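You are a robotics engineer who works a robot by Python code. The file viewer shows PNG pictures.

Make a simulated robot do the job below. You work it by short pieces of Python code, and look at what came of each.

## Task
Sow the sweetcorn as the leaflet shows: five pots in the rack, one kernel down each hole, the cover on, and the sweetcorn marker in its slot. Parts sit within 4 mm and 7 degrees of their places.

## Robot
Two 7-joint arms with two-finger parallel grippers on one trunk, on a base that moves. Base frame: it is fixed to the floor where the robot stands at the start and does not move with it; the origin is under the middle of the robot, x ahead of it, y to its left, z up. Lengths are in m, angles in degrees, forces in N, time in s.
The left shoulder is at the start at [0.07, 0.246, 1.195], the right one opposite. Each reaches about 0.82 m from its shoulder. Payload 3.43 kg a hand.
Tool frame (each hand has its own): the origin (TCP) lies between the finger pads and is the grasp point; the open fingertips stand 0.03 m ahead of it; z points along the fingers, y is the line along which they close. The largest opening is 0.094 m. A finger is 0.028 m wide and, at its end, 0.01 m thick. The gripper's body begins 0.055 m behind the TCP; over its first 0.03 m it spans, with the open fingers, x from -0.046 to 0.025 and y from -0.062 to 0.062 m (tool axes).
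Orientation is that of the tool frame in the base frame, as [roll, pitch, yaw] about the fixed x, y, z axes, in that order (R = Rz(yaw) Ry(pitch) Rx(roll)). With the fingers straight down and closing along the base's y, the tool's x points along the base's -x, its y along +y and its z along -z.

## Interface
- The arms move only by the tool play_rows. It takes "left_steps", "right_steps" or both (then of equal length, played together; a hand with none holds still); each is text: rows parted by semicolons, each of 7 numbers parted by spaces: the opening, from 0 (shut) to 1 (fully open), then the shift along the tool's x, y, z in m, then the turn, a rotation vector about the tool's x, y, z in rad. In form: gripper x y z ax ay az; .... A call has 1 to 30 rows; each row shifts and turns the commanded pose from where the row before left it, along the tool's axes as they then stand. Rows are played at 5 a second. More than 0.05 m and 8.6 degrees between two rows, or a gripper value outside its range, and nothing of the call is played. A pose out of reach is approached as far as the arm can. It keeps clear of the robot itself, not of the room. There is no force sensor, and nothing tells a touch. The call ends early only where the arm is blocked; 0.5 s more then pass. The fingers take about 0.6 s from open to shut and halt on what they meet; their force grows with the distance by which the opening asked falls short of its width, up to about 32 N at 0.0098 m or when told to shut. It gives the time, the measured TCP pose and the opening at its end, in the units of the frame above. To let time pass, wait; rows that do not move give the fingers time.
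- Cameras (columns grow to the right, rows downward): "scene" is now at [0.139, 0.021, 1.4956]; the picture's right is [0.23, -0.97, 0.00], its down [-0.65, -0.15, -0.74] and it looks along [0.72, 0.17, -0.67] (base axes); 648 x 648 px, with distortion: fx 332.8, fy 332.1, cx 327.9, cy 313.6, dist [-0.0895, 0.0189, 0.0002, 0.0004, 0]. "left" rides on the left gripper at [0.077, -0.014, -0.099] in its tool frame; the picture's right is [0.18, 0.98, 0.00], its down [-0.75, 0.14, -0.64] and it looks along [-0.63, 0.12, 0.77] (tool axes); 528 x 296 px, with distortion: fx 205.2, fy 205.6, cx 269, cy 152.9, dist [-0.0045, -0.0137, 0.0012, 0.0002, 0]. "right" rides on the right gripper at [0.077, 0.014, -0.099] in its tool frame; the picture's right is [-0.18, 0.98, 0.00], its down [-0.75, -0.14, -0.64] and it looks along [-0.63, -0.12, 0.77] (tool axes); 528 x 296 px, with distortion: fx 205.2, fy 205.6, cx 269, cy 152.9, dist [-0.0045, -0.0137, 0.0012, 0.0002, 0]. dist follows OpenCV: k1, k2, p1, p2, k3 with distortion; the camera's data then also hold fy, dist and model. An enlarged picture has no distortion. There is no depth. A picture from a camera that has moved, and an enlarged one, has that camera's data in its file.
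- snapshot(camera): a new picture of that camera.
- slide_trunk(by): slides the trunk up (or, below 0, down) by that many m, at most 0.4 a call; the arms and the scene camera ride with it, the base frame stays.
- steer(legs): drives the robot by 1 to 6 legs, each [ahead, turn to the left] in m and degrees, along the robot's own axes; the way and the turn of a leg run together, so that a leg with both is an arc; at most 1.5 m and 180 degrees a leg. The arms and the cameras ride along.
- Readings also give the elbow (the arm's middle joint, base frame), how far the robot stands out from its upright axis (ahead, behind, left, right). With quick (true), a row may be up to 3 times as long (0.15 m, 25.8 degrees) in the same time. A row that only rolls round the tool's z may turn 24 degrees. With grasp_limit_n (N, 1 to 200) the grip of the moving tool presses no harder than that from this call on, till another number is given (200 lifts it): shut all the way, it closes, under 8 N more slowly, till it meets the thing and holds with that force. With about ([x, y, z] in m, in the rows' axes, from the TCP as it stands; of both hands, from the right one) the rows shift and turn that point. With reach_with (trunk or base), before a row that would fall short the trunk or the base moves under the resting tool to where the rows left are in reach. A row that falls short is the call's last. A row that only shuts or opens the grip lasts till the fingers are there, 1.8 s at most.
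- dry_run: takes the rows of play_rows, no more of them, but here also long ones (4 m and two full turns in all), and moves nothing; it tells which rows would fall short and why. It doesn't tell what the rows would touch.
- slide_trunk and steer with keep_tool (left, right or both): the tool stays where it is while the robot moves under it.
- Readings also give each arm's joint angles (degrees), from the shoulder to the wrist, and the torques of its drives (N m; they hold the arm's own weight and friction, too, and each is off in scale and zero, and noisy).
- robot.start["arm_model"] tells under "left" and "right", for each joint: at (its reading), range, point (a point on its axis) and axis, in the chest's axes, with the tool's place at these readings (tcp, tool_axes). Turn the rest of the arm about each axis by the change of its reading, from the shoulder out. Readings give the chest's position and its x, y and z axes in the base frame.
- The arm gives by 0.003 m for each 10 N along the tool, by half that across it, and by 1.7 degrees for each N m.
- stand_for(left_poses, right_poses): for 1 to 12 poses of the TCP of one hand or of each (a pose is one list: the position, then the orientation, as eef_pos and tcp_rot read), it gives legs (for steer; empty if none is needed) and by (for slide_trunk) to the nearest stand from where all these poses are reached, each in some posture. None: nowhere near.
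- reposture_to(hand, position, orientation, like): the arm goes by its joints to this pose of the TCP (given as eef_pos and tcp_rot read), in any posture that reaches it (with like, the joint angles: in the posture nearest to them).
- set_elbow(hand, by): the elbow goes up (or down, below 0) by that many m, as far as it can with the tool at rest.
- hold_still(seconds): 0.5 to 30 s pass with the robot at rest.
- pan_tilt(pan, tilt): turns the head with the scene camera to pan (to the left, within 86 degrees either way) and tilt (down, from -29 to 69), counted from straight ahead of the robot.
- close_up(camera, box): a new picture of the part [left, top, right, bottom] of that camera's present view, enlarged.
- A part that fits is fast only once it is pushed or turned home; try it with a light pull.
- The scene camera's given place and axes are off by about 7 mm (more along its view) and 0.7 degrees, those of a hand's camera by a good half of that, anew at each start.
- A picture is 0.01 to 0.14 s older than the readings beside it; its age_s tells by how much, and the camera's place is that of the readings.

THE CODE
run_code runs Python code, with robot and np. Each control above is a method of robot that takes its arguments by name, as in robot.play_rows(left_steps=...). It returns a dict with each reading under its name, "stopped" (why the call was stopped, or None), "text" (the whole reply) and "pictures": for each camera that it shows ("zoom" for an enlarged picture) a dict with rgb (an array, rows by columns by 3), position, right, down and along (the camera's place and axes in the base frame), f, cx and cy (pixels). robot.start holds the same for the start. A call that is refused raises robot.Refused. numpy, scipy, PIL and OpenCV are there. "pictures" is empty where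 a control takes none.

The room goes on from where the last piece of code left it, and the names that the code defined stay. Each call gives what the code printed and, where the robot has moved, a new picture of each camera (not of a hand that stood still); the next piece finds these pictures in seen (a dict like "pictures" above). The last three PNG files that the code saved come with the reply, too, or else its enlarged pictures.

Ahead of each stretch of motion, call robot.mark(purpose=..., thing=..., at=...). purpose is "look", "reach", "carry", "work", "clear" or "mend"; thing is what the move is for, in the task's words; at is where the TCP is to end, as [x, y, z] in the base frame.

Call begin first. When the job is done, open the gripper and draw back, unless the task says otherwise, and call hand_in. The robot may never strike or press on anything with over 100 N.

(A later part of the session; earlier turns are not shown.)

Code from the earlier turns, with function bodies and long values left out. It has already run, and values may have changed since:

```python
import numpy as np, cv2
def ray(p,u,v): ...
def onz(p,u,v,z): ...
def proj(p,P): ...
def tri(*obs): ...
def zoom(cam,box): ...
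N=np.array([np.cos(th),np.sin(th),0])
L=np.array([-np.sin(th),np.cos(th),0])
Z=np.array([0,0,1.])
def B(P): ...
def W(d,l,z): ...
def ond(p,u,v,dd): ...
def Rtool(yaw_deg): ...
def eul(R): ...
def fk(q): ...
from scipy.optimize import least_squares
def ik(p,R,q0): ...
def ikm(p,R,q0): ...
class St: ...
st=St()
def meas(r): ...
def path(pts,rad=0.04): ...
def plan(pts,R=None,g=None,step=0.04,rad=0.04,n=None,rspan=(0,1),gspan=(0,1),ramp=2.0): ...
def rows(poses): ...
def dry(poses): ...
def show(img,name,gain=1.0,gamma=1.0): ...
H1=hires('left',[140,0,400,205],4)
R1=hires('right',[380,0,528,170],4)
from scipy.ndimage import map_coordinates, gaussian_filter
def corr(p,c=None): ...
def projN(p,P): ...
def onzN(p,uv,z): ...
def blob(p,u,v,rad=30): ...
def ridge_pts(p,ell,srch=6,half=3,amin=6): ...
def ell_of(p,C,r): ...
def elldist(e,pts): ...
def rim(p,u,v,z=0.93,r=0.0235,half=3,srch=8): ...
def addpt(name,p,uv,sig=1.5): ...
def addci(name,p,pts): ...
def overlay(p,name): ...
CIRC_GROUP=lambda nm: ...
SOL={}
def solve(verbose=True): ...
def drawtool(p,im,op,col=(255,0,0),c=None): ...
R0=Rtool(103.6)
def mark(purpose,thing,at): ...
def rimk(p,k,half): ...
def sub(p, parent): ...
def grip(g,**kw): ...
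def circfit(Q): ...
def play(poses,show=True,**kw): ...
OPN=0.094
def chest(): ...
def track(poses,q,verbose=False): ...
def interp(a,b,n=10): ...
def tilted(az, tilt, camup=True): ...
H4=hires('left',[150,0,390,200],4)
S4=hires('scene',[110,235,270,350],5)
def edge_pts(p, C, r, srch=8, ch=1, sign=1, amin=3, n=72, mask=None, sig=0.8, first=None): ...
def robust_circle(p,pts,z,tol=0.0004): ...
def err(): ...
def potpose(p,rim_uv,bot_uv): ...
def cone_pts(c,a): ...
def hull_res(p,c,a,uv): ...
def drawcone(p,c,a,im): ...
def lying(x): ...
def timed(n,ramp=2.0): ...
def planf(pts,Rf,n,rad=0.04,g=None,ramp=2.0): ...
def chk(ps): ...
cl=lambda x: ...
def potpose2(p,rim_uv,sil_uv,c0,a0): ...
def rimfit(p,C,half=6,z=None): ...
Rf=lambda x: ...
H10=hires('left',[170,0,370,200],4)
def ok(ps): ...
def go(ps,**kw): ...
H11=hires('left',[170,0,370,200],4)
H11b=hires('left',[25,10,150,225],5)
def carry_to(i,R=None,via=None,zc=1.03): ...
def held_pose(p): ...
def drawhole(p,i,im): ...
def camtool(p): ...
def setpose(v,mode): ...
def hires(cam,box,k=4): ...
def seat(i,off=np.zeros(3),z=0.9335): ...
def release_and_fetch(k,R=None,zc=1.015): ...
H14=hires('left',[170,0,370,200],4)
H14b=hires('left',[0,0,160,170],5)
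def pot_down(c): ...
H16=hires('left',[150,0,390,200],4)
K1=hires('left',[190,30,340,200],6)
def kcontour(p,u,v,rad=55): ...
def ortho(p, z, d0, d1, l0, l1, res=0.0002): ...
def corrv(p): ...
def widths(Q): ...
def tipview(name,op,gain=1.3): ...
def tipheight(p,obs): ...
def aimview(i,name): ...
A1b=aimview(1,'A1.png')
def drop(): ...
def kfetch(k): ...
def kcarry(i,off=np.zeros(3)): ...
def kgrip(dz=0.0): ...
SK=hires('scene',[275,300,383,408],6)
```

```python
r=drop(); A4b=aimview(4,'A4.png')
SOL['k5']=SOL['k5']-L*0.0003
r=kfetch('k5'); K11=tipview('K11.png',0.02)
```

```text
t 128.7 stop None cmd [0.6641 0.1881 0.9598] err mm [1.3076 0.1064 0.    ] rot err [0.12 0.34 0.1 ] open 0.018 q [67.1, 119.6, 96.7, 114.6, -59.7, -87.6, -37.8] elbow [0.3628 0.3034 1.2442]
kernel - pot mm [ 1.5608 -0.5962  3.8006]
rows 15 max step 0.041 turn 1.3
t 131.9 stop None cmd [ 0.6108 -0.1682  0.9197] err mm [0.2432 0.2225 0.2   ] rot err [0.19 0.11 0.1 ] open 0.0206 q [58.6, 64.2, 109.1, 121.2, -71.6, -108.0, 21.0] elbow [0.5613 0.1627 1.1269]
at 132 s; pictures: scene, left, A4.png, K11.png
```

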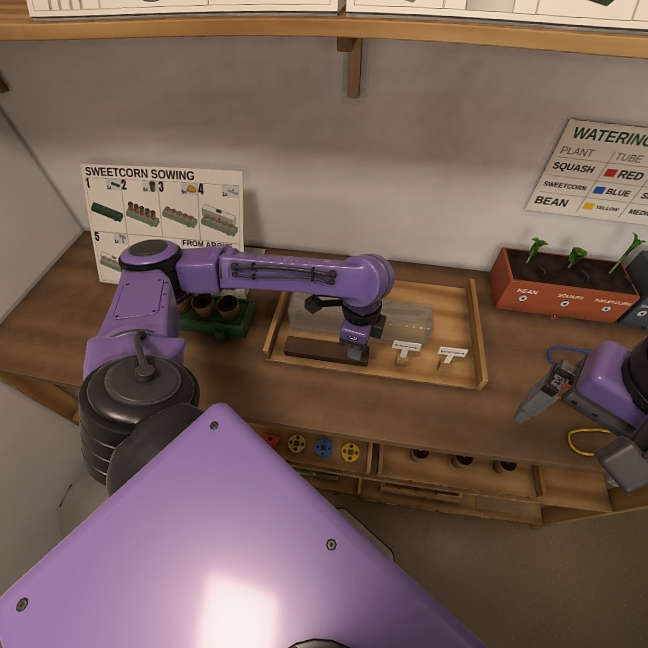

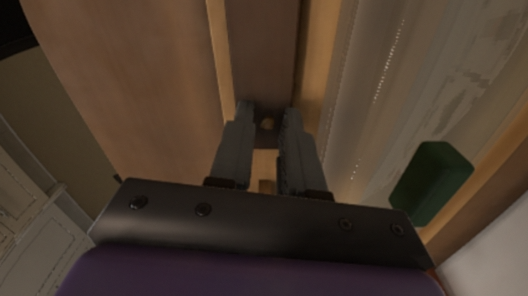

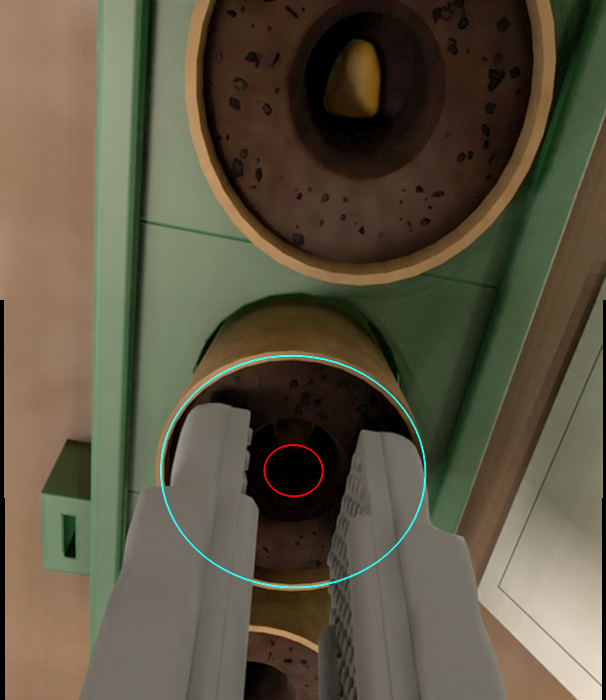

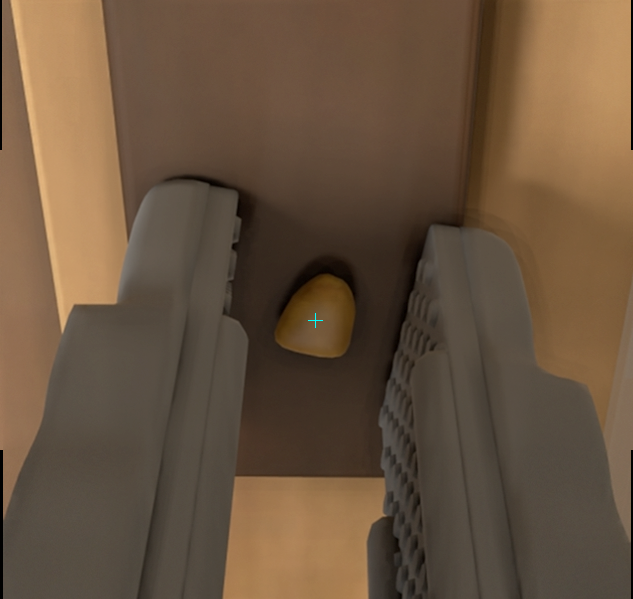

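```python
K11b=hires('left',[380,120,490,240],5)
r=kgrip(-0.0003); K12=tipview('K12.png',0.009)
r=kcarry(5,-L*0.0008); A5=aimview(5,'A5.png')
```

```text
t 133.2 stop None cmd [ 0.6108 -0.1682  0.9194] err mm [-0.9466  0.4075 -0.4   ] rot err [-0.09 -0.11  0.2 ] open 0.0078 q [58.5, 64.5, 109.1, 121.4, -71.8, -107.6, 20.8] elbow [0.5589 0.1647 1.1239]
rows 15 max step 0.035 turn 1.2
t 136.7 stop None cmd [0.6644 0.1278 0.9598] err mm [-0.7339  1.3156 -0.9   ] rot err [-0.22  0.05 -0.1 ] open 0.0078 q [64.4, 114.7, 100.6, 119.6, -61.3, -87.8, -27.6] elbow [0.3902 0.2979 1.2422]
kernel - pot mm [-0.7829  0.418   2.9002]
at 137 s; pictures: scene, left, K12.png, A5.png
```

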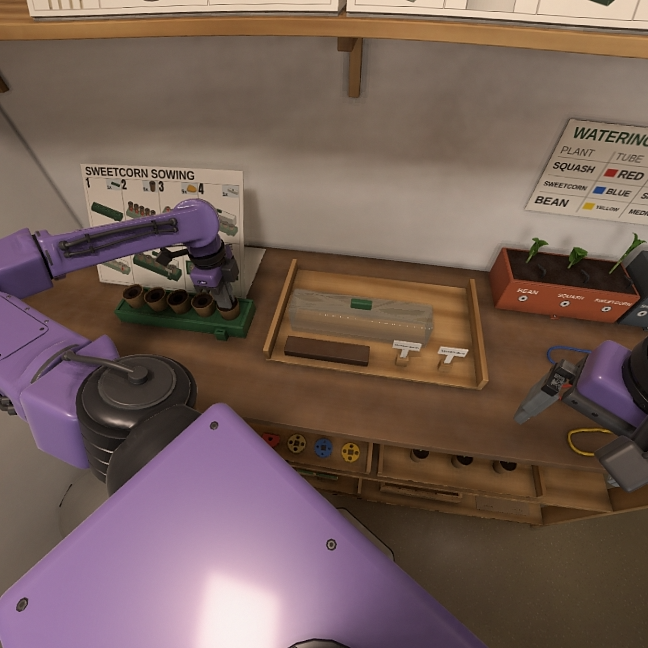

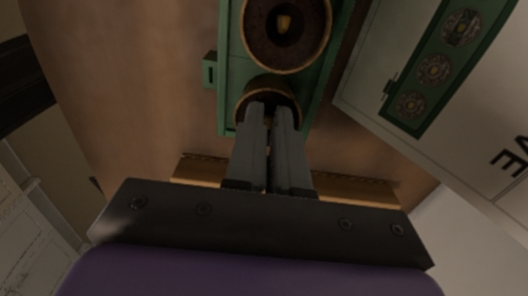

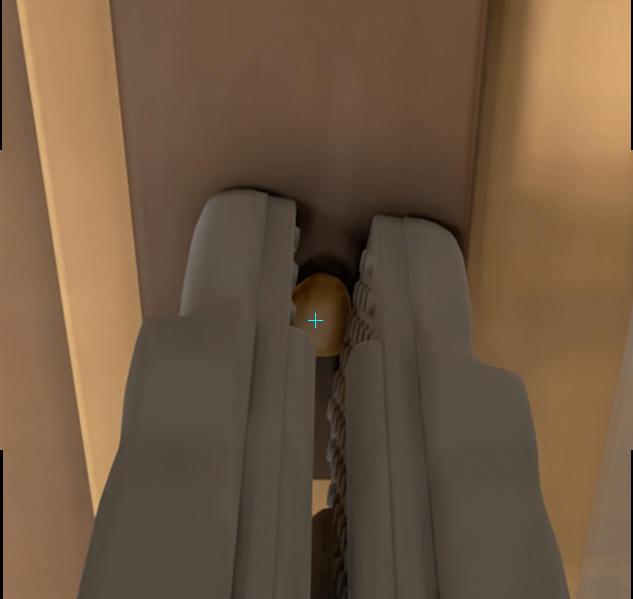

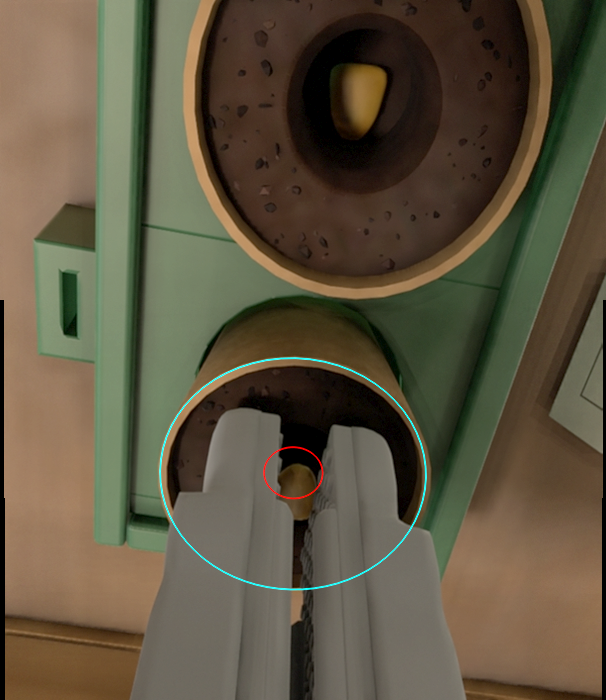

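```python
r=drop(); A5b=aimview(5,'A5.png')
SL19=hires('left',[185,35,273,110],6)
SC=hires('scene',[280,275,445,350],6); show(SC['rgb'],'SC.png',1.2,0.9)
show(K11b['rgb'],'K11b.png',1.5,0.7)
```

```text
t 137.7 stop None cmd [0.6644 0.1278 0.9598] err mm [-1.0459  0.8767 -0.7   ] rot err [-0.22  0.05 -0.1 ] open 0.0177 q [64.5, 114.8, 100.6, 119.7, -61.2, -87.8, -27.5] elbow [0.3909 0.2992 1.2426]
kernel - pot mm [-1.0949 -0.021   3.1002]
at 138 s; pictures: scene, left, A5.png, SC.png, K11b.png
```

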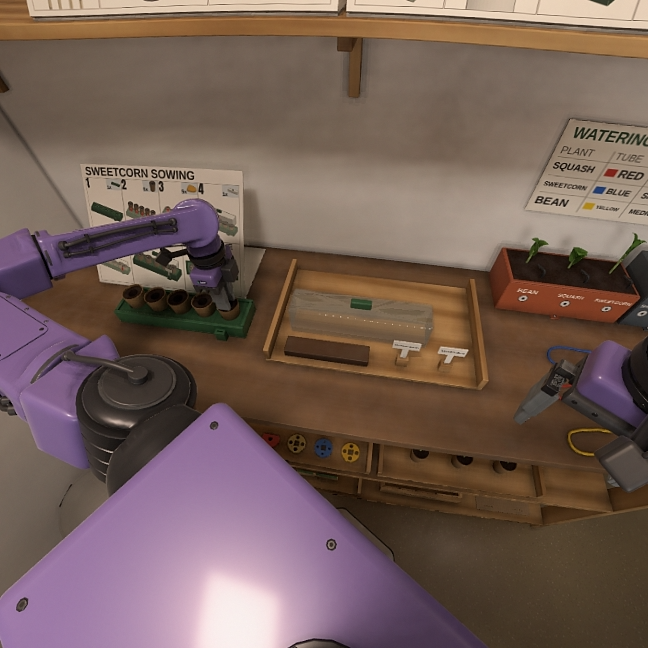

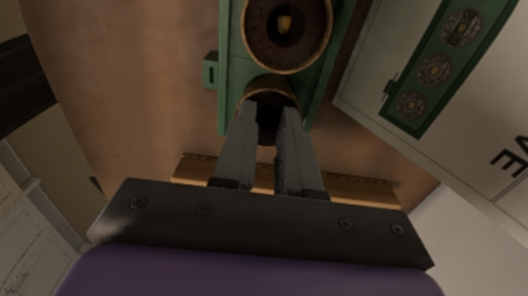

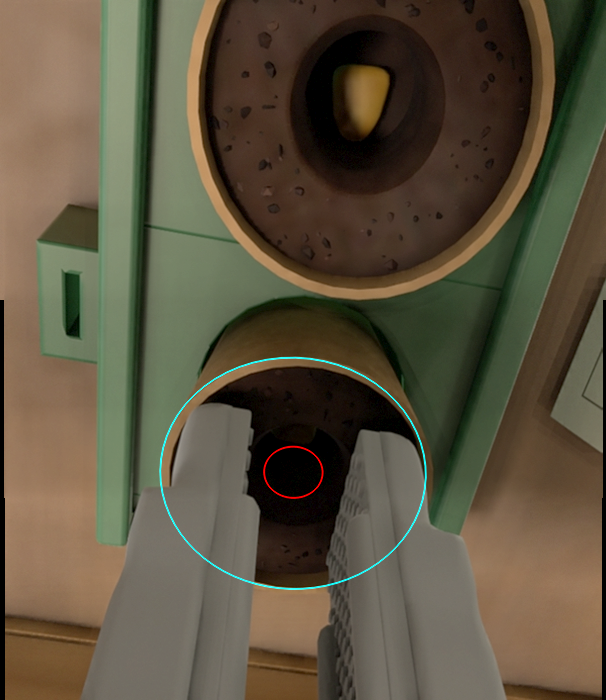

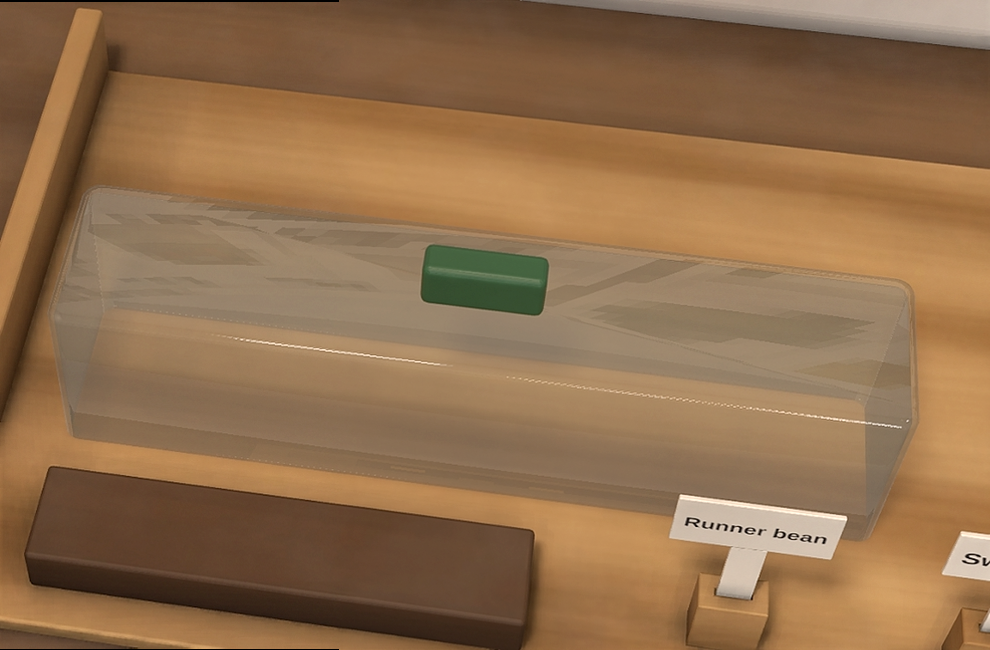

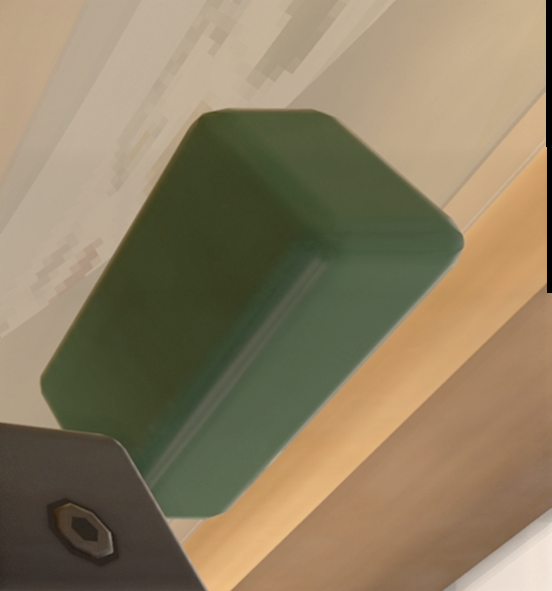

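```python
def green_contour(p,u,v,excl=None):
    im=gaussian_filter(p['rgb'].astype(float),(0.7,0.7,0)); s_=(im[...,1]-im[...,0])/(im.sum(2)+20); ins=np.median(s_[v-5:v+5,u-5:u+5]); m=(s_>0.35*ins-0.012).astype(np.uint8)
    m=cv2.morphologyEx(m,cv2.MORPH_OPEN,np.ones((5,5),np.uint8)); n,lab=cv2.connectedComponents(m)
    cs,_=cv2.findContours((lab==lab[v,u]).astype(np.uint8),cv2.RETR_EXTERNAL,cv2.CHAIN_APPROX_NONE); c=cs[0][:,0,:]
    if excl: c=c[[not excl(q) for q in c]]
    return c[::max(1,len(c)//45)].astype(float)
sph=np.array([[np.cos(a)*np.cos(b),np.sin(a)*np.cos(b),np.sin(b)] for a in np.linspace(0,2*np.pi,16,endpoint=False) for b in np.linspace(-np.pi/2,np.pi/2,9)])
def rbox(c,Rm,h,r):
    return np.vstack([c+(np.array([sx,sy,sz])*(np.array(h)-r)+r*sph)@Rm.T for sx in(-1,1) for sy in(-1,1) for sz in(-1,1)])
def hullres(pc,P,uv):
    q=projN(pc,P); from scipy.spatial import ConvexHull
    eq=ConvexHull(q).equations; return (np.asarray(uv,float)@eq[:,:2].T+eq[:,2]).max(1)
def drawhull(pc,P,im,col=(255,0,255)):
    h=cv2.convexHull(projN(pc,P).astype(np.float32)); cv2.polylines(im,[np.round(h*16).astype(np.int32)],True,col,1,cv2.LINE_AA,4)
def Rb_(yaw): return np.column_stack([N*np.cos(yaw)+L*np.sin(yaw),-N*np.sin(yaw)+L*np.cos(yaw),Z])
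H11b['dv']=H11['dv']
ko=[(H1,green_contour(H1,352,430)),(H11b,green_contour(H11b,420,280)),(K11b,green_contour(K11b,330,380,lambda q:q[0]<170 and q[1]>420)),(SC,green_contour(SC,485,265)),(R1,green_contour(R1,455,410))]
knob=lambda x: rbox(W(x[0],x[1],x[2]),Rb_(x[3]),x[4:7],x[7])
s=least_squares(lambda x:np.concatenate([hullres(corrv(p),knob(x),uv)/(3 if p is K11b else 1) for p,uv in ko]),[0.688,-0.165,0.95,0,0.007,0.022,0.01,0.002],x_scale=[.001]*3+[.02]+[.001]*4,loss='soft_l1')
KN=s.x; print('knob',KN,np.degrees(KN[3]),[round(float(np.std(hullres(corrv(p),knob(KN),uv))),1) for p,uv in ko])
co=[(SC,[(110,185),(300,208),(700,256),(895,279),(53,300),(60,360),(70,420),(75,250),(90,439),(400,481),(650,513),(916,380),(914,310),(900,475),(875,530)]),(H16,[(120,266),(300,213),(520,150),(750,83),(950,25),(15,230)]),(H14,[(173,100),(172,200),(130,277),(90,322),(20,341)]),(H14b,[(470,50),(530,230),(575,360),(700,437),(850,463)]),(K1,[(850,267),(890,275),(800,325),(760,430),(735,495)])]
cov=lambda x: rbox(W(x[0],x[1],(x[2]+0.868)/2),Rb_(x[3]),[x[4],x[5],(x[2]-0.868)/2],0.003)
s=least_squares(lambda x:np.concatenate([hullres(corrv(p),cov(x),uv) for p,uv in co]),[0.688,-0.165,0.94,0,0.033,0.151],x_scale=[.001]*3+[.01]+[.001]*2,loss='soft_l1',f_scale=2)
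CV=s.x; print('cover',CV,np.degrees(CV[3]),s.fun.round(0))
im=SC['rgb'].copy(); drawhull(corrv(SC),cov(CV),im); drawhull(corrv(SC),knob(KN),im); show(im,'SC.png',1.2,0.9)
def grid(im,d1,l1,res,step=0.01):
    im=im.copy()
    for d in np.arange(np.floor(d1/step)*step,d1-im.shape[0]*res,-step):
        y=int(round((d1-d)/res)); cv2.line(im,(0,y),(8,y),(255,255,0),1); cv2.putText(im,'%.2f'%d,(10,y+4),0,0.4,(255,255,0))
    for l in np.arange(np.floor(l1/step)*step,l1-im.shape[1]*res,-step):
        x=int(round((l1-l)/res)); cv2.line(im,(x,0),(x,8),(255,255,0),1); cv2.putText(im,'%.2f'%l,(x-14,22),0,0.4,(255,255,0))
    return im
res=0.0002
o1=[grid(ortho(p,0.900,0.605,0.715,0.33,0.42,res),0.715,0.42,res) for p in (H4,A1b)]
o2=[grid(ortho(p,0.900,0.605,0.715,0.08,0.17,res),0.715,0.17,res) for p in (H10,S4)]
show(np.hstack(o1),'o1.png',1.6,0.7); show(np.hstack(o2),'o2.png',1.6,0.7)
```

```text
knob [ 0.688  -0.1659  0.9526  0.0002  0.0059  0.0207  0.0088  0.    ] 0.012808013427961576 [2.0, 5.1, 2.5, 1.5, 0.4]
cover [ 0.6897 -0.1648  0.9501  0.0913  0.0235  0.153 ] 5.230736628369948 [  30.   16.  -12.  -13.   -7.   -6.   -6.  -19.    0.   25.   43.    7.
    1.   28.   49.  -32.  -13.   11.   35.   56.  -19. -392. -370. -313.
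 -264. -192.  179.  158.  141.   35. -106.   15.   11.   -7.    5.   12.]
at 138 s; pictures: SC.png, o1.png, o2.png
```

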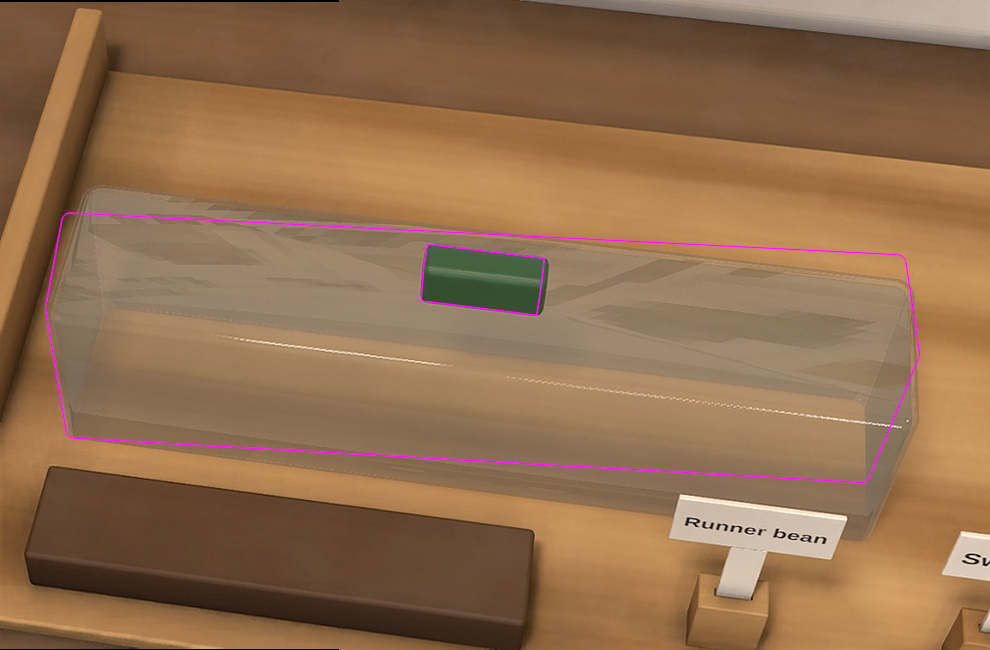

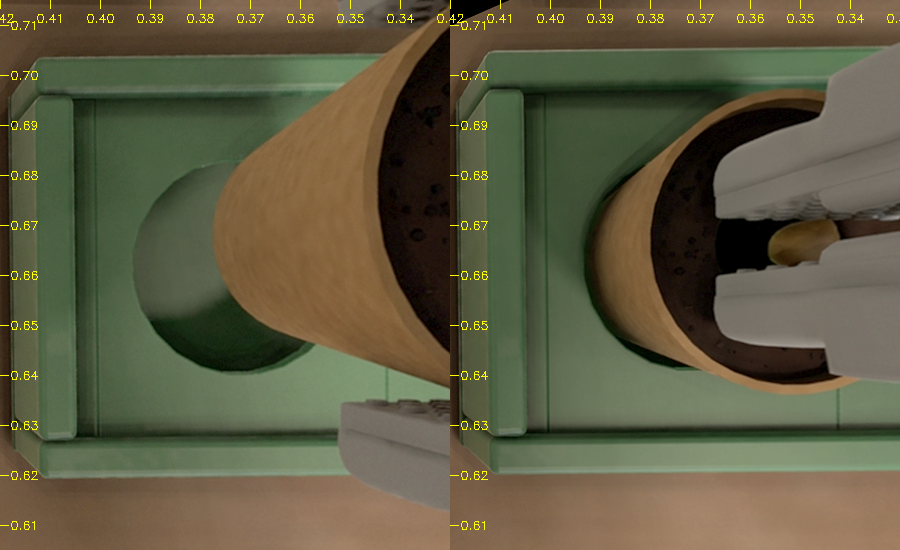

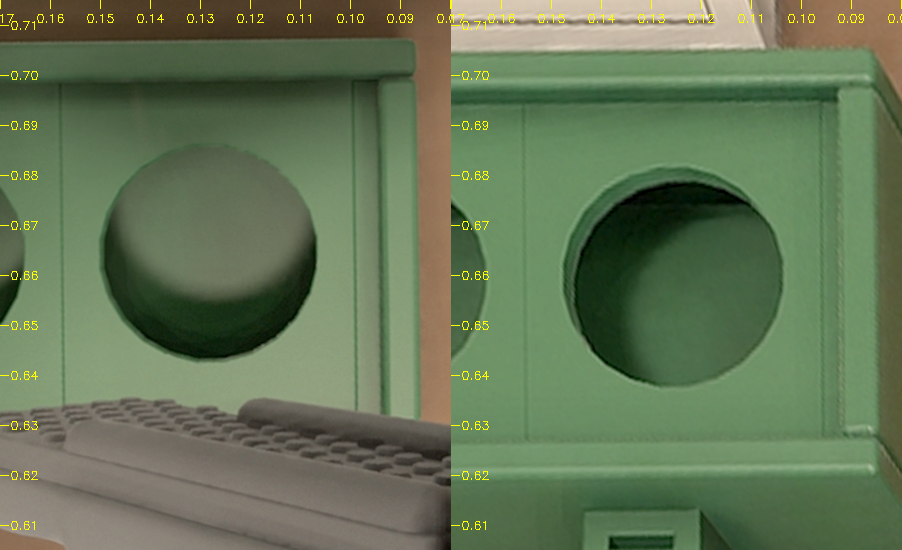

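```python
co2=[co[0],co[1],co[2],(H14b,[(700,437),(850,463)]),(K1,[(850,267),(890,275)])]
s=least_squares(lambda x:np.concatenate([hullres(corrv(p),cov(x),uv) for p,uv in co2]),[0.688,-0.165,0.94,0,0.033,0.151],x_scale=[.001]*3+[.01]+[.001]*2,loss='soft_l1',f_scale=2)
CV=s.x; print('cover',CV,np.degrees(CV[3]),s.fun.round(0))
knob=lambda x: rbox(W(x[0],x[1],x[2]),Rb_(x[3]),x[4:7],0.002)
s=least_squares(lambda x:np.concatenate([hullres(corrv(p),knob(x),uv)/(4 if p is K11b else 1) for p,uv in ko]),[0.688,-0.165,0.95,0,0.007,0.022,0.01],x_scale=[.001]*3+[.02]+[.001]*3,loss='soft_l1')
KN=s.x; print('knob',KN,np.degrees(KN[3]),[round(float(np.median(np.abs(hullres(corrv(p),knob(KN),uv)))),1) for p,uv in ko])
im=SC['rgb'].copy(); drawhull(corrv(SC),cov(CV),im); drawhull(corrv(SC),knob(KN),im); show(im,'SC.png',1.2,0.9)
im=H11b['rgb'].copy(); drawhull(corrv(H11b),knob(KN),im); show(im[:500],'kn.png',1.2,0.9)
im=H16['rgb'].copy(); drawhull(corrv(H16),cov(CV),im); show(im[:400],'c16.png',1.2,0.9)
```

```text
cover [ 0.6959 -0.1642  0.9452  0.12    0.0177  0.1545] 6.87708246042751 [  45.   28.   -9.  -12.   -6.   -3.   -0.  -20.   17.   49.   73.   20.
    1.   45.   85.  -55.  -32.   -1.   29.   56.  -10. -277. -258. -202.
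 -154.  -82.  155.   13.   17.    5.]
knob [ 0.688  -0.166   0.9526  0.0001  0.0063  0.0211  0.0096] 0.007022565277354561 [0.7, 1.1, 2.1, 0.6, 0.6]
at 138 s; pictures: SC.png, kn.png, c16.png
```

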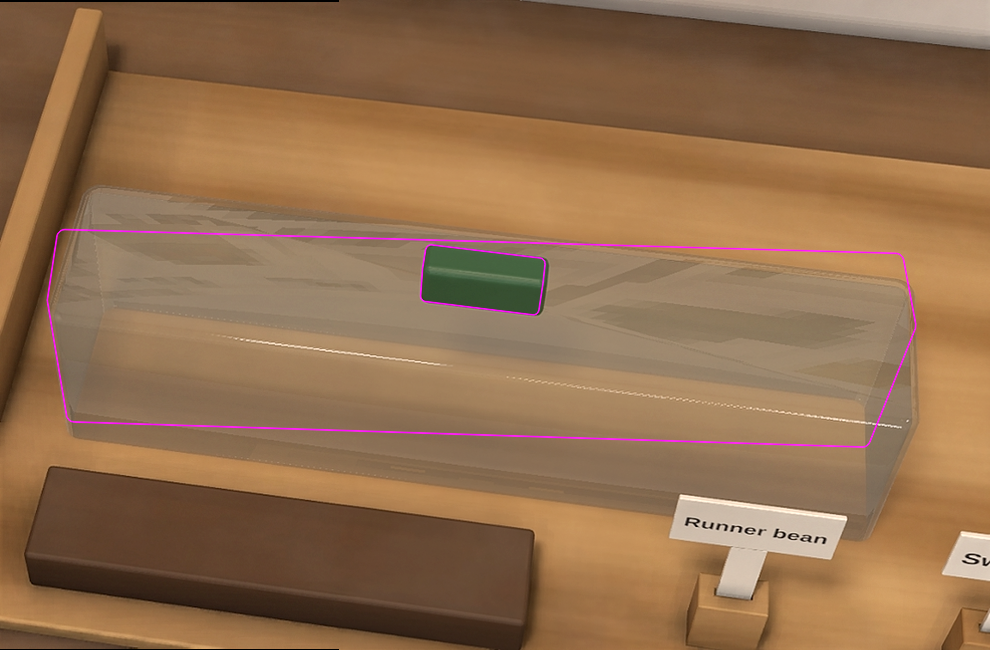

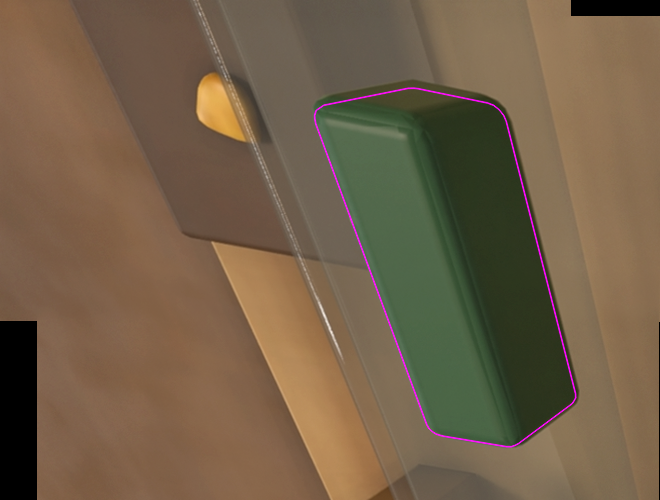

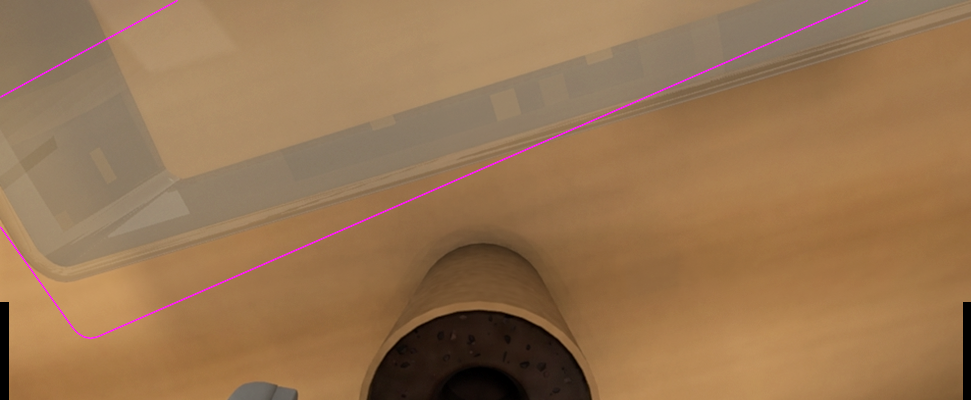

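```python
def boxsdf(P,c,Rm,h,r):
    q=np.abs((P-c)@Rm)-(np.array(h)-r); return np.linalg.norm(np.maximum(q,0),axis=-1)+np.minimum(q.max(-1),0)-r
def rayres(pc,uv,c,Rm,h,r):
    out=[]
    for u in uv:
        o,d=ray(pc,*u); t=np.linspace(0.03,1.0,1500); v=boxsdf(o+t[:,None]*d,c,Rm,h,r); i=np.argmin(v); t=np.linspace(t[i]-.001,t[i]+.001,41); out.append(boxsdf(o+t[:,None]*d,c,Rm,h,r).min()*1000)
    return np.array(out)
def covb(x): return W(x[0],x[1],(x[2]+0.868)/2),Rb_(x[3]),[x[4],x[5],(x[2]-0.868)/2],0.002
s=least_squares(lambda x:np.concatenate([rayres(corrv(p),uv,*covb(x)) for p,uv in co2]),[0.688,-0.165,0.943,0.001,0.033,0.151],x_scale=[.001]*3+[.01]+[.001]*2,loss='soft_l1',f_scale=0.5,diff_step=1e-4)
CV=s.x; print('cover',CV,np.degrees(CV[3]),s.fun.round(1))
im=SC['rgb'].copy(); drawhull(corrv(SC),rbox(*covb(CV)),im); show(im,'SC.png',1.2,0.9)
```

```text
cover [ 0.6879 -0.1665  0.9407 -0.0019  0.0344  0.1525] -0.10655504408298389 [-0.1 -0.   0.1  0.4  0.1 -2.3 -2.3 -2.2  0.1  0.1 -0.6  0.8  0.9  0.8
  0.5  0.3  0.1  0.2  0.1 -0.  -0.8 -0.2 -0.4 -1.8 -2.2  0.  -0.5 -0.6
  2.1  2.1]
at 138 s; pictures: SC.png
```

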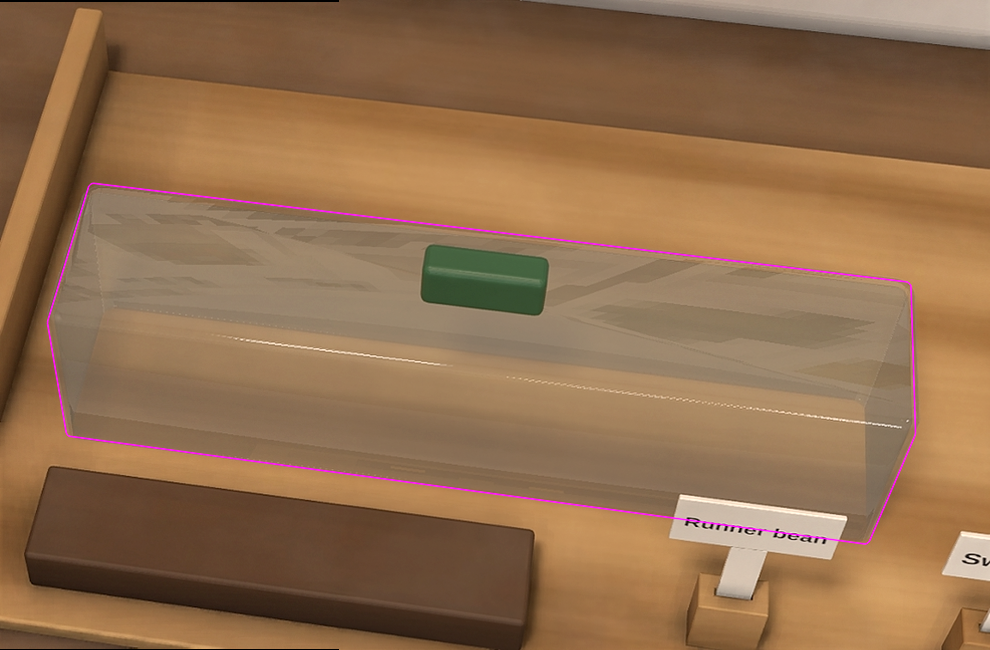

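```python
KC_=W(0.688,-0.1662,0.975)
mark('reach','cover',KC_)
r=go(plan([[st.p[0],st.p[1],0.995],W(0.670,0.062,1.0)],R0,g=0.03/OPN,rad=0.025,gspan=(0.4,0.6),step=0.035))
V5=hires('left',[170,0,345,130],5); show(V5['rgb'],'V5.png',1.5,0.7)
```

```text
t 139.2 stop None cmd [0.67  0.062 1.   ] err mm [ 0.0552  0.8027 -0.2   ] rot err [-0.24  0.15 -0.1 ] open 0.0297 q [63.9, 107.0, 110.9, 122.2, -55.3, -99.3, -12.0] elbow [0.4236 0.2898 1.2305]
at 139 s; pictures: scene, left, V5.png
```

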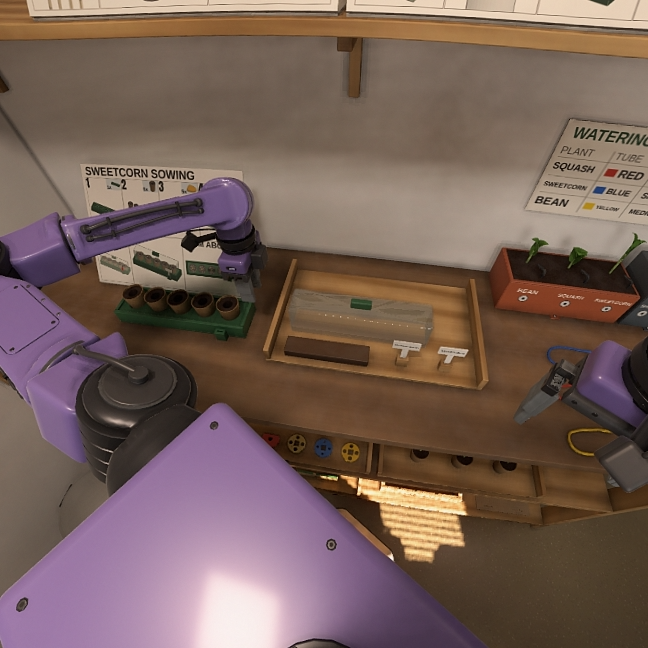

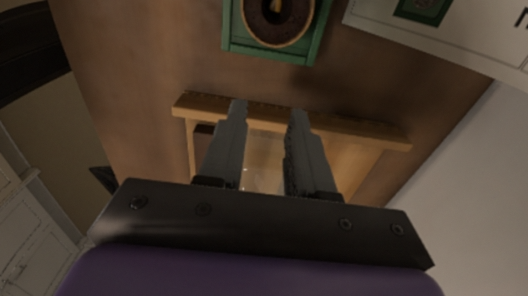

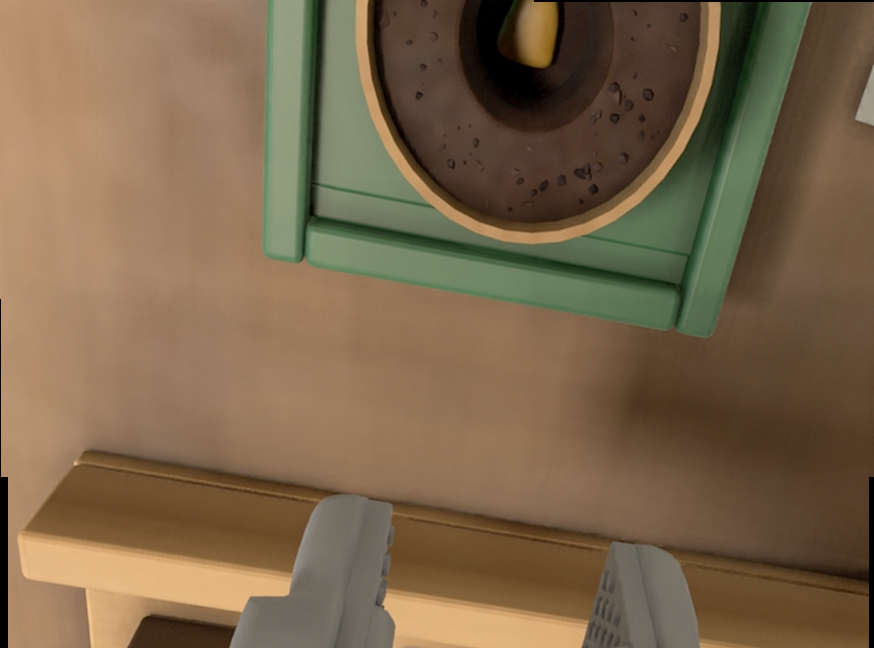

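```python
v5=corr(V5)
for z in (0.8985,): print([B(onz(v5,u,v,z))[:2] for u,v in [(264,250),(268,5),(712,335),(808,5),(306,262),(677,328),(500,302),(500,246)]])
print('inner at plate',[B(onz(v5,u,v,0.8932))[:2] for u,v in [(313,183),(688,254),(317,20),(745,60)]])
mark('reach','cover',KC_)
ps=plan([[KC_[0],KC_[1],1.005],KC_+Z*0.002],Rtool(103.55),rad=0.028,step=0.036); ps+=[(KC_,ps[-1][1],st.g)]
r=go(ps)
C1=hires('left',[170,30,370,200],4); im=C1['rgb'].copy(); drawhull(corr(C1),knob(KN),im); show(im,'C1.png',1.3,0.8)
```

```text
[array([0.6232, 0.0862]), array([0.6227, 0.1225]), array([0.7081, 0.0867]), array([0.7072, 0.1378]), array([0.6309, 0.0856]), array([0.7012, 0.0867]), array([0.6672, 0.0852]), array([0.6654, 0.0946])]
inner at plate [array([0.6306, 0.0976]), array([0.7004, 0.0984]), array([0.6298, 0.1215]), array([0.7009, 0.1289])]
t 141.5 stop None cmd [ 0.688  -0.1662  0.975 ] err mm [0.625  0.8387 0.2   ] rot err [-0.24  0.15 -0.05] open 0.0297 q [65.4, 61.7, 114.1, 107.9, -60.6, -117.4, 23.9] elbow [0.5728 0.1483 1.1393]
at 141 s; pictures: scene, left, C1.png
```

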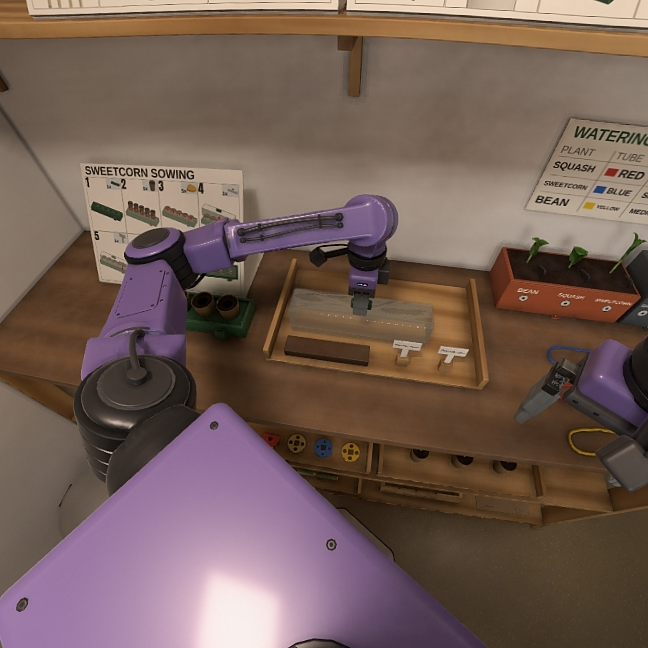

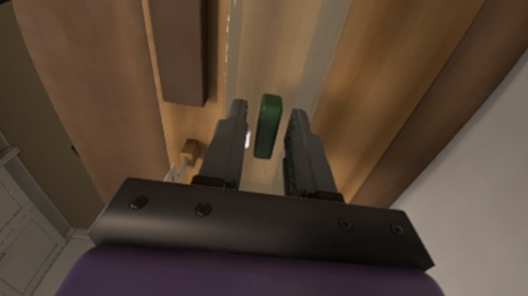

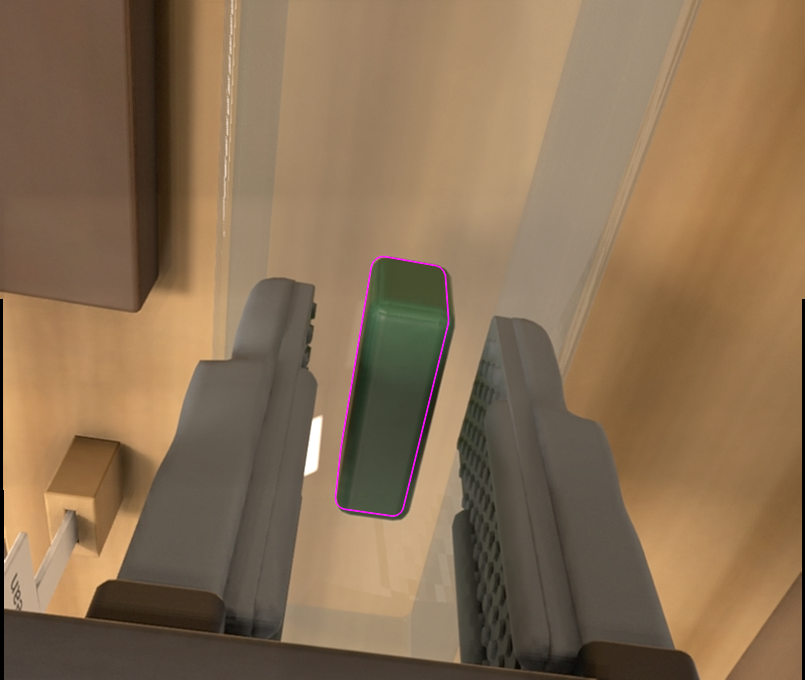

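```python
r=go([(st.p.copy(),st.R.copy(),x/OPN) for x in (0.021,0.015,0.010,0.006,0.006)],grasp_limit_n=20); assert r['left_opening']>0.009
C2=hires('left',[170,0,370,200],4)
RKC=W(0.6636,0.2493,0.8932); RY=Rtool(103.6+0.57)
mark('carry','cover',[RKC[0],RKC[1],1.0])
ps=plan([[st.p[0],st.p[1],1.07],[RKC[0],RKC[1],1.07],[RKC[0],RKC[1],1.05]],RY,rad=[0.04,0.018],step=0.032,ramp=3); chk(ps)
r=go(ps)
C3=hires('left',[170,0,370,200],4); show(C3['rgb'],'C3.png',1.5,0.75)
SC3=hires('scene',[100,225,270,350],6); show(SC3['rgb'],'SC3.png',1.4,0.8)
```

```text
t 142.8 stop None cmd [ 0.688  -0.1662  0.975 ] err mm [ 1.0137  0.7447 -0.2   ] rot err [-0.24  0.15 -0.05] open 0.0135 q [65.4, 61.7, 114.0, 107.8, -60.7, -117.2, 23.8] elbow [0.5728 0.1483 1.1393]
rows 19 max step 0.032 turn 0.0
t 147.1 stop None cmd [0.6636 0.2493 1.05  ] err mm [-0.5948  0.4009  1.1   ] rot err [ 0.12 -0.07  0.13] open 0.0135 q [85.0, 123.9, 99.2, 107.7, -47.6, -115.3, -35.4] elbow [0.3362 0.3095 1.2161]
at 147 s; pictures: scene, left, C3.png, SC3.png
```

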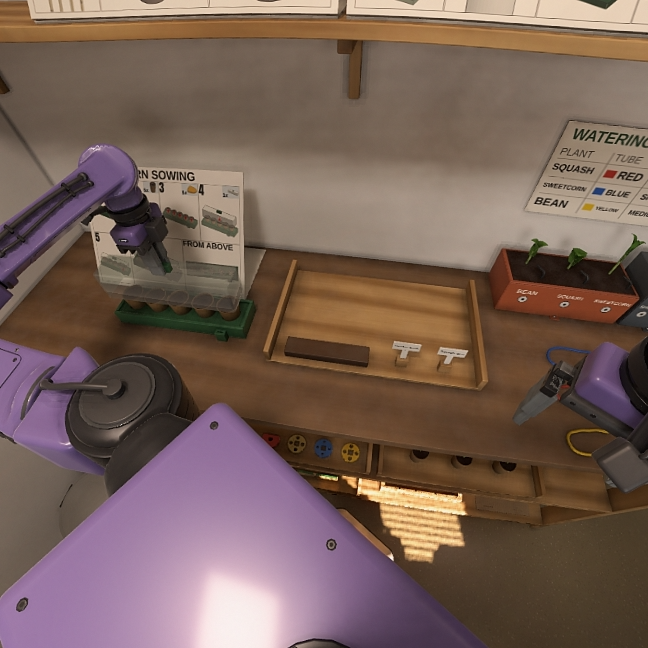

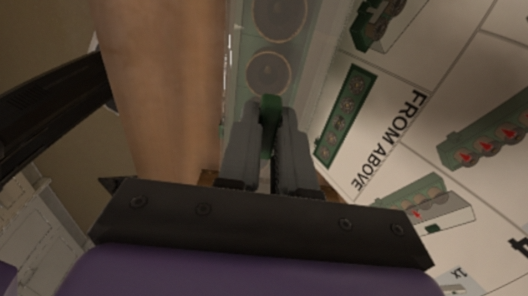

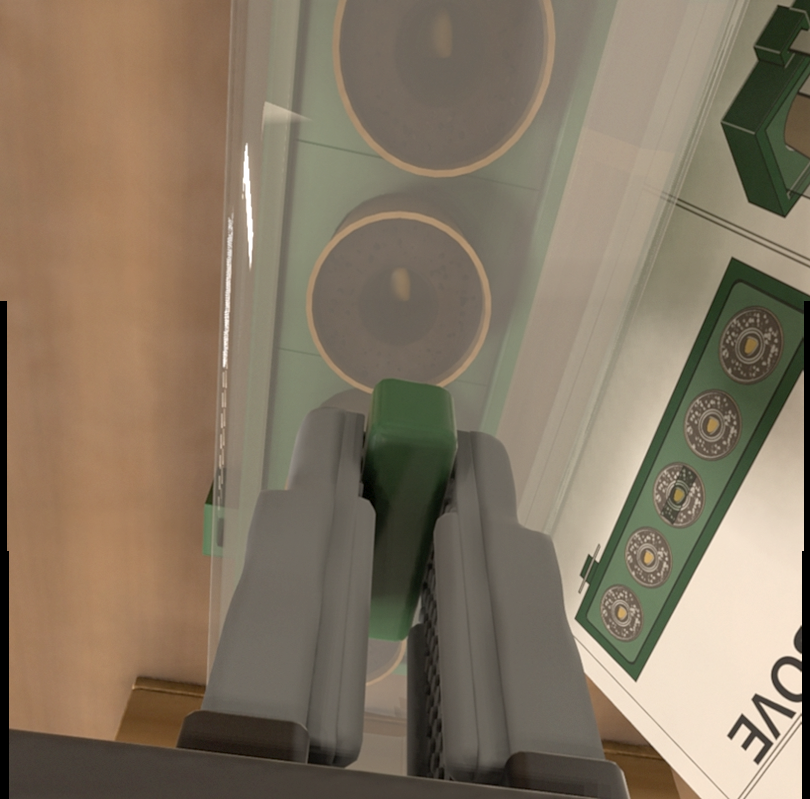

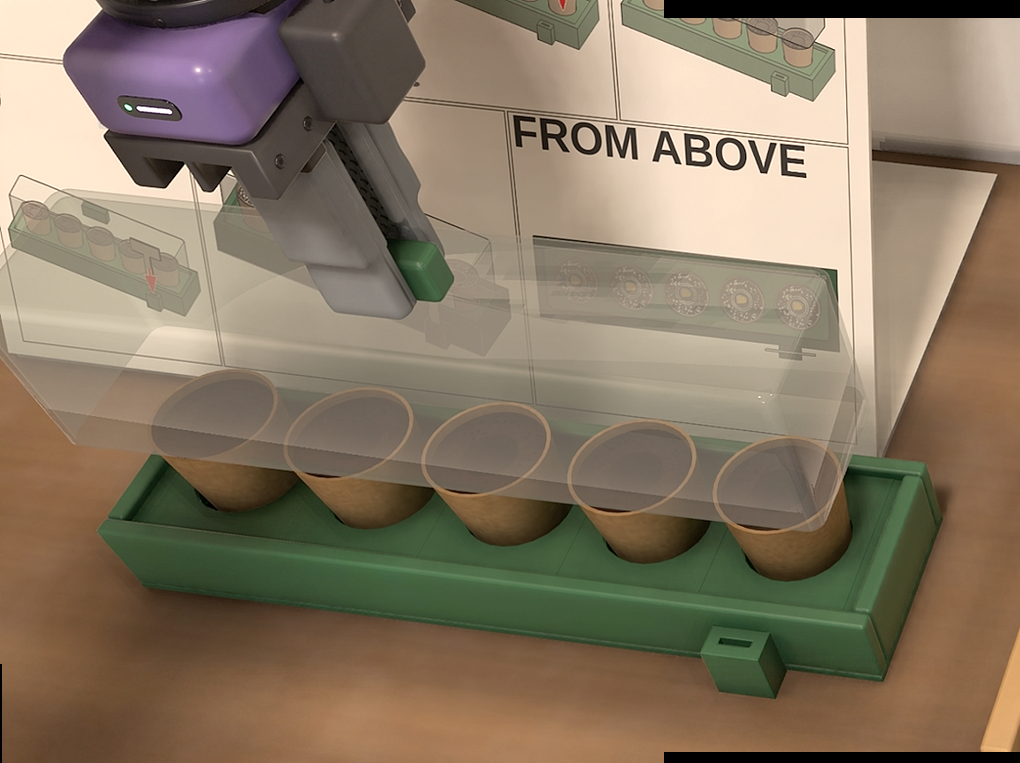

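```python
sc3=corr(SC3); tp,tR=C3['tcp']; zb=tp[2]-0.1068
print('tcp',B(tp),'zb',zb)
print('cover near bottom',[B(onz(sc3,u,v,zb))[:2] for u,v in [(80,444),(300,471),(560,502),(810,531)]],'right bottom',[B(onz(sc3,u,v,zb))[:2] for u,v in [(830,515),(863,405)]])
print('rack near rim outer/inner',[B(onz(sc3,u,v,0.8985))[:2] for u,v in [(110,529),(500,579),(860,626),(115,519),(500,568),(855,614)]],'right rim',[B(onz(sc3,u,v,0.8985))[:2] for u,v in [(857,605),(904,478)]])
def prof(p,z,l0,l1,d0=0.615,d1=0.715,res=0.0001):
    o=ortho(p,z,d0,d1,l0,l1,res).astype(float).mean(1); return np.arange(d1,d0,-res)[:len(o)],o
def edges(p,z,l0,l1,thr=0.25):
    d,o=prof(p,z,l0,l1); g=np.linalg.norm(np.gradient(gaussian_filter(o,(1.5,0)),axis=0),axis=1)
    return [(round(d[i],4),round(g[i],1)) for i in range(1,len(g)-1) if g[i]>g[i-1] and g[i]>=g[i+1] and g[i]>thr]
tp2=C2['tcp'][0]; print('at pick',B(tp2))
for l in (0.05,0.02,-0.01):
    lo_=B(tp2)[1]+l; d,o=None,None
    o=ortho(C2,0.868,0.64,0.74,lo_-0.008,lo_+0.008,0.0001).astype(float).mean(1); g=np.linalg.norm(np.gradient(gaussian_filter(o,(2,0)),axis=0),axis=1); d=0.74-np.arange(len(g))*0.0001
    print(l,[(round((d[i]-B(tp2)[0])*1000,1),round(g[i],1)) for i in range(1,len(g)-1) if g[i]>g[i-1] and g[i]>=g[i+1] and g[i]>0.5])
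res=0.00016
a=grid(ortho(C3,zb,0.615,0.715,0.17,0.32,res),0.715,0.32,res); b=grid(ortho(C2,0.868,0.64,0.74,-0.245,-0.095,res),0.74,-0.095,res)
def enh(a):
    a=a.astype(float); m=gaussian_filter(a,(25,25,0)); return np.clip(128+(a-m)*4+(m-128)*0.5,0,255).astype(np.uint8)
show(np.vstack([enh(a),enh(b)]),'o1.png')
```

```text
tcp [0.663  0.2497 1.0511] zb 0.9442999999999999
cover near bottom [array([0.6283, 0.3966]), array([0.6291, 0.3044]), array([0.6305, 0.1985]), array([0.6322, 0.0997])] right bottom [array([0.6407, 0.0948]), array([0.6958, 0.1001])]
rack near rim outer/inner [array([0.6202, 0.4054]), array([0.6216, 0.2366]), array([0.6224, 0.0872]), array([0.6253, 0.4063]), array([0.6267, 0.239 ]), array([0.6276, 0.0909])] right rim [array([0.6319, 0.0916]), array([0.697, 0.093])]
at pick [ 0.689  -0.1655  0.9748]
0.05 [(np.float64(31.1), np.float64(3.0)), (np.float64(-32.0), np.float64(3.3)), (np.float64(-38.2), np.float64(3.5)), (np.float64(-38.8), np.float64(3.3)), (np.float64(-40.9), np.float64(0.6)), (np.float64(-42.3), np.float64(4.5)), (np.float64(-43.3), np.float64(6.2)), (np.float64(-43.7), np.float64(2.8)), (np.float64(-44.0), np.float64(0.9)), (np.float64(-44.5), np.float64(6.0)), (np.float64(-45.9), np.float64(3.0))]
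0.02 [(np.float64(31.1), np.float64(3.2)), (np.float64(-31.4), np.float64(0.6)), (np.float64(-32.0), np.float64(2.8)), (np.float64(-41.0), np.float64(0.7)), (np.float64(-42.3), np.float64(4.0)), (np.float64(-43.2), np.float64(6.1)), (np.float64(-43.6), np.float64(1.0)), (np.float64(-44.0), np.float64(8.2)), (np.float64(-44.6), np.float64(12.5)), (np.float64(-45.9), np.float64(2.7))]
-0.01 [(np.float64(32.5), np.float64(0.5)), (np.float64(31.2), np.float64(0.7)), (np.float64(17.3), np.float64(1.6)), (np.float64(15.6), np.float64(0.7)), (np.float64(-2.8), np.float64(0.9)), (np.float64(-4.3), np.float64(1.4)), (np.float64(-31.2), np.float64(0.6)), (np.float64(-32.0), np.float64(2.4)), (np.float64(-42.3), np.float64(3.7)), (np.float64(-43.9), np.float64(5.2)), (np.float64(-44.5), np.float64(7.6)), (np.float64(-45.8), np.float64(2.5))]
at 147 s; pictures: o1.png
```

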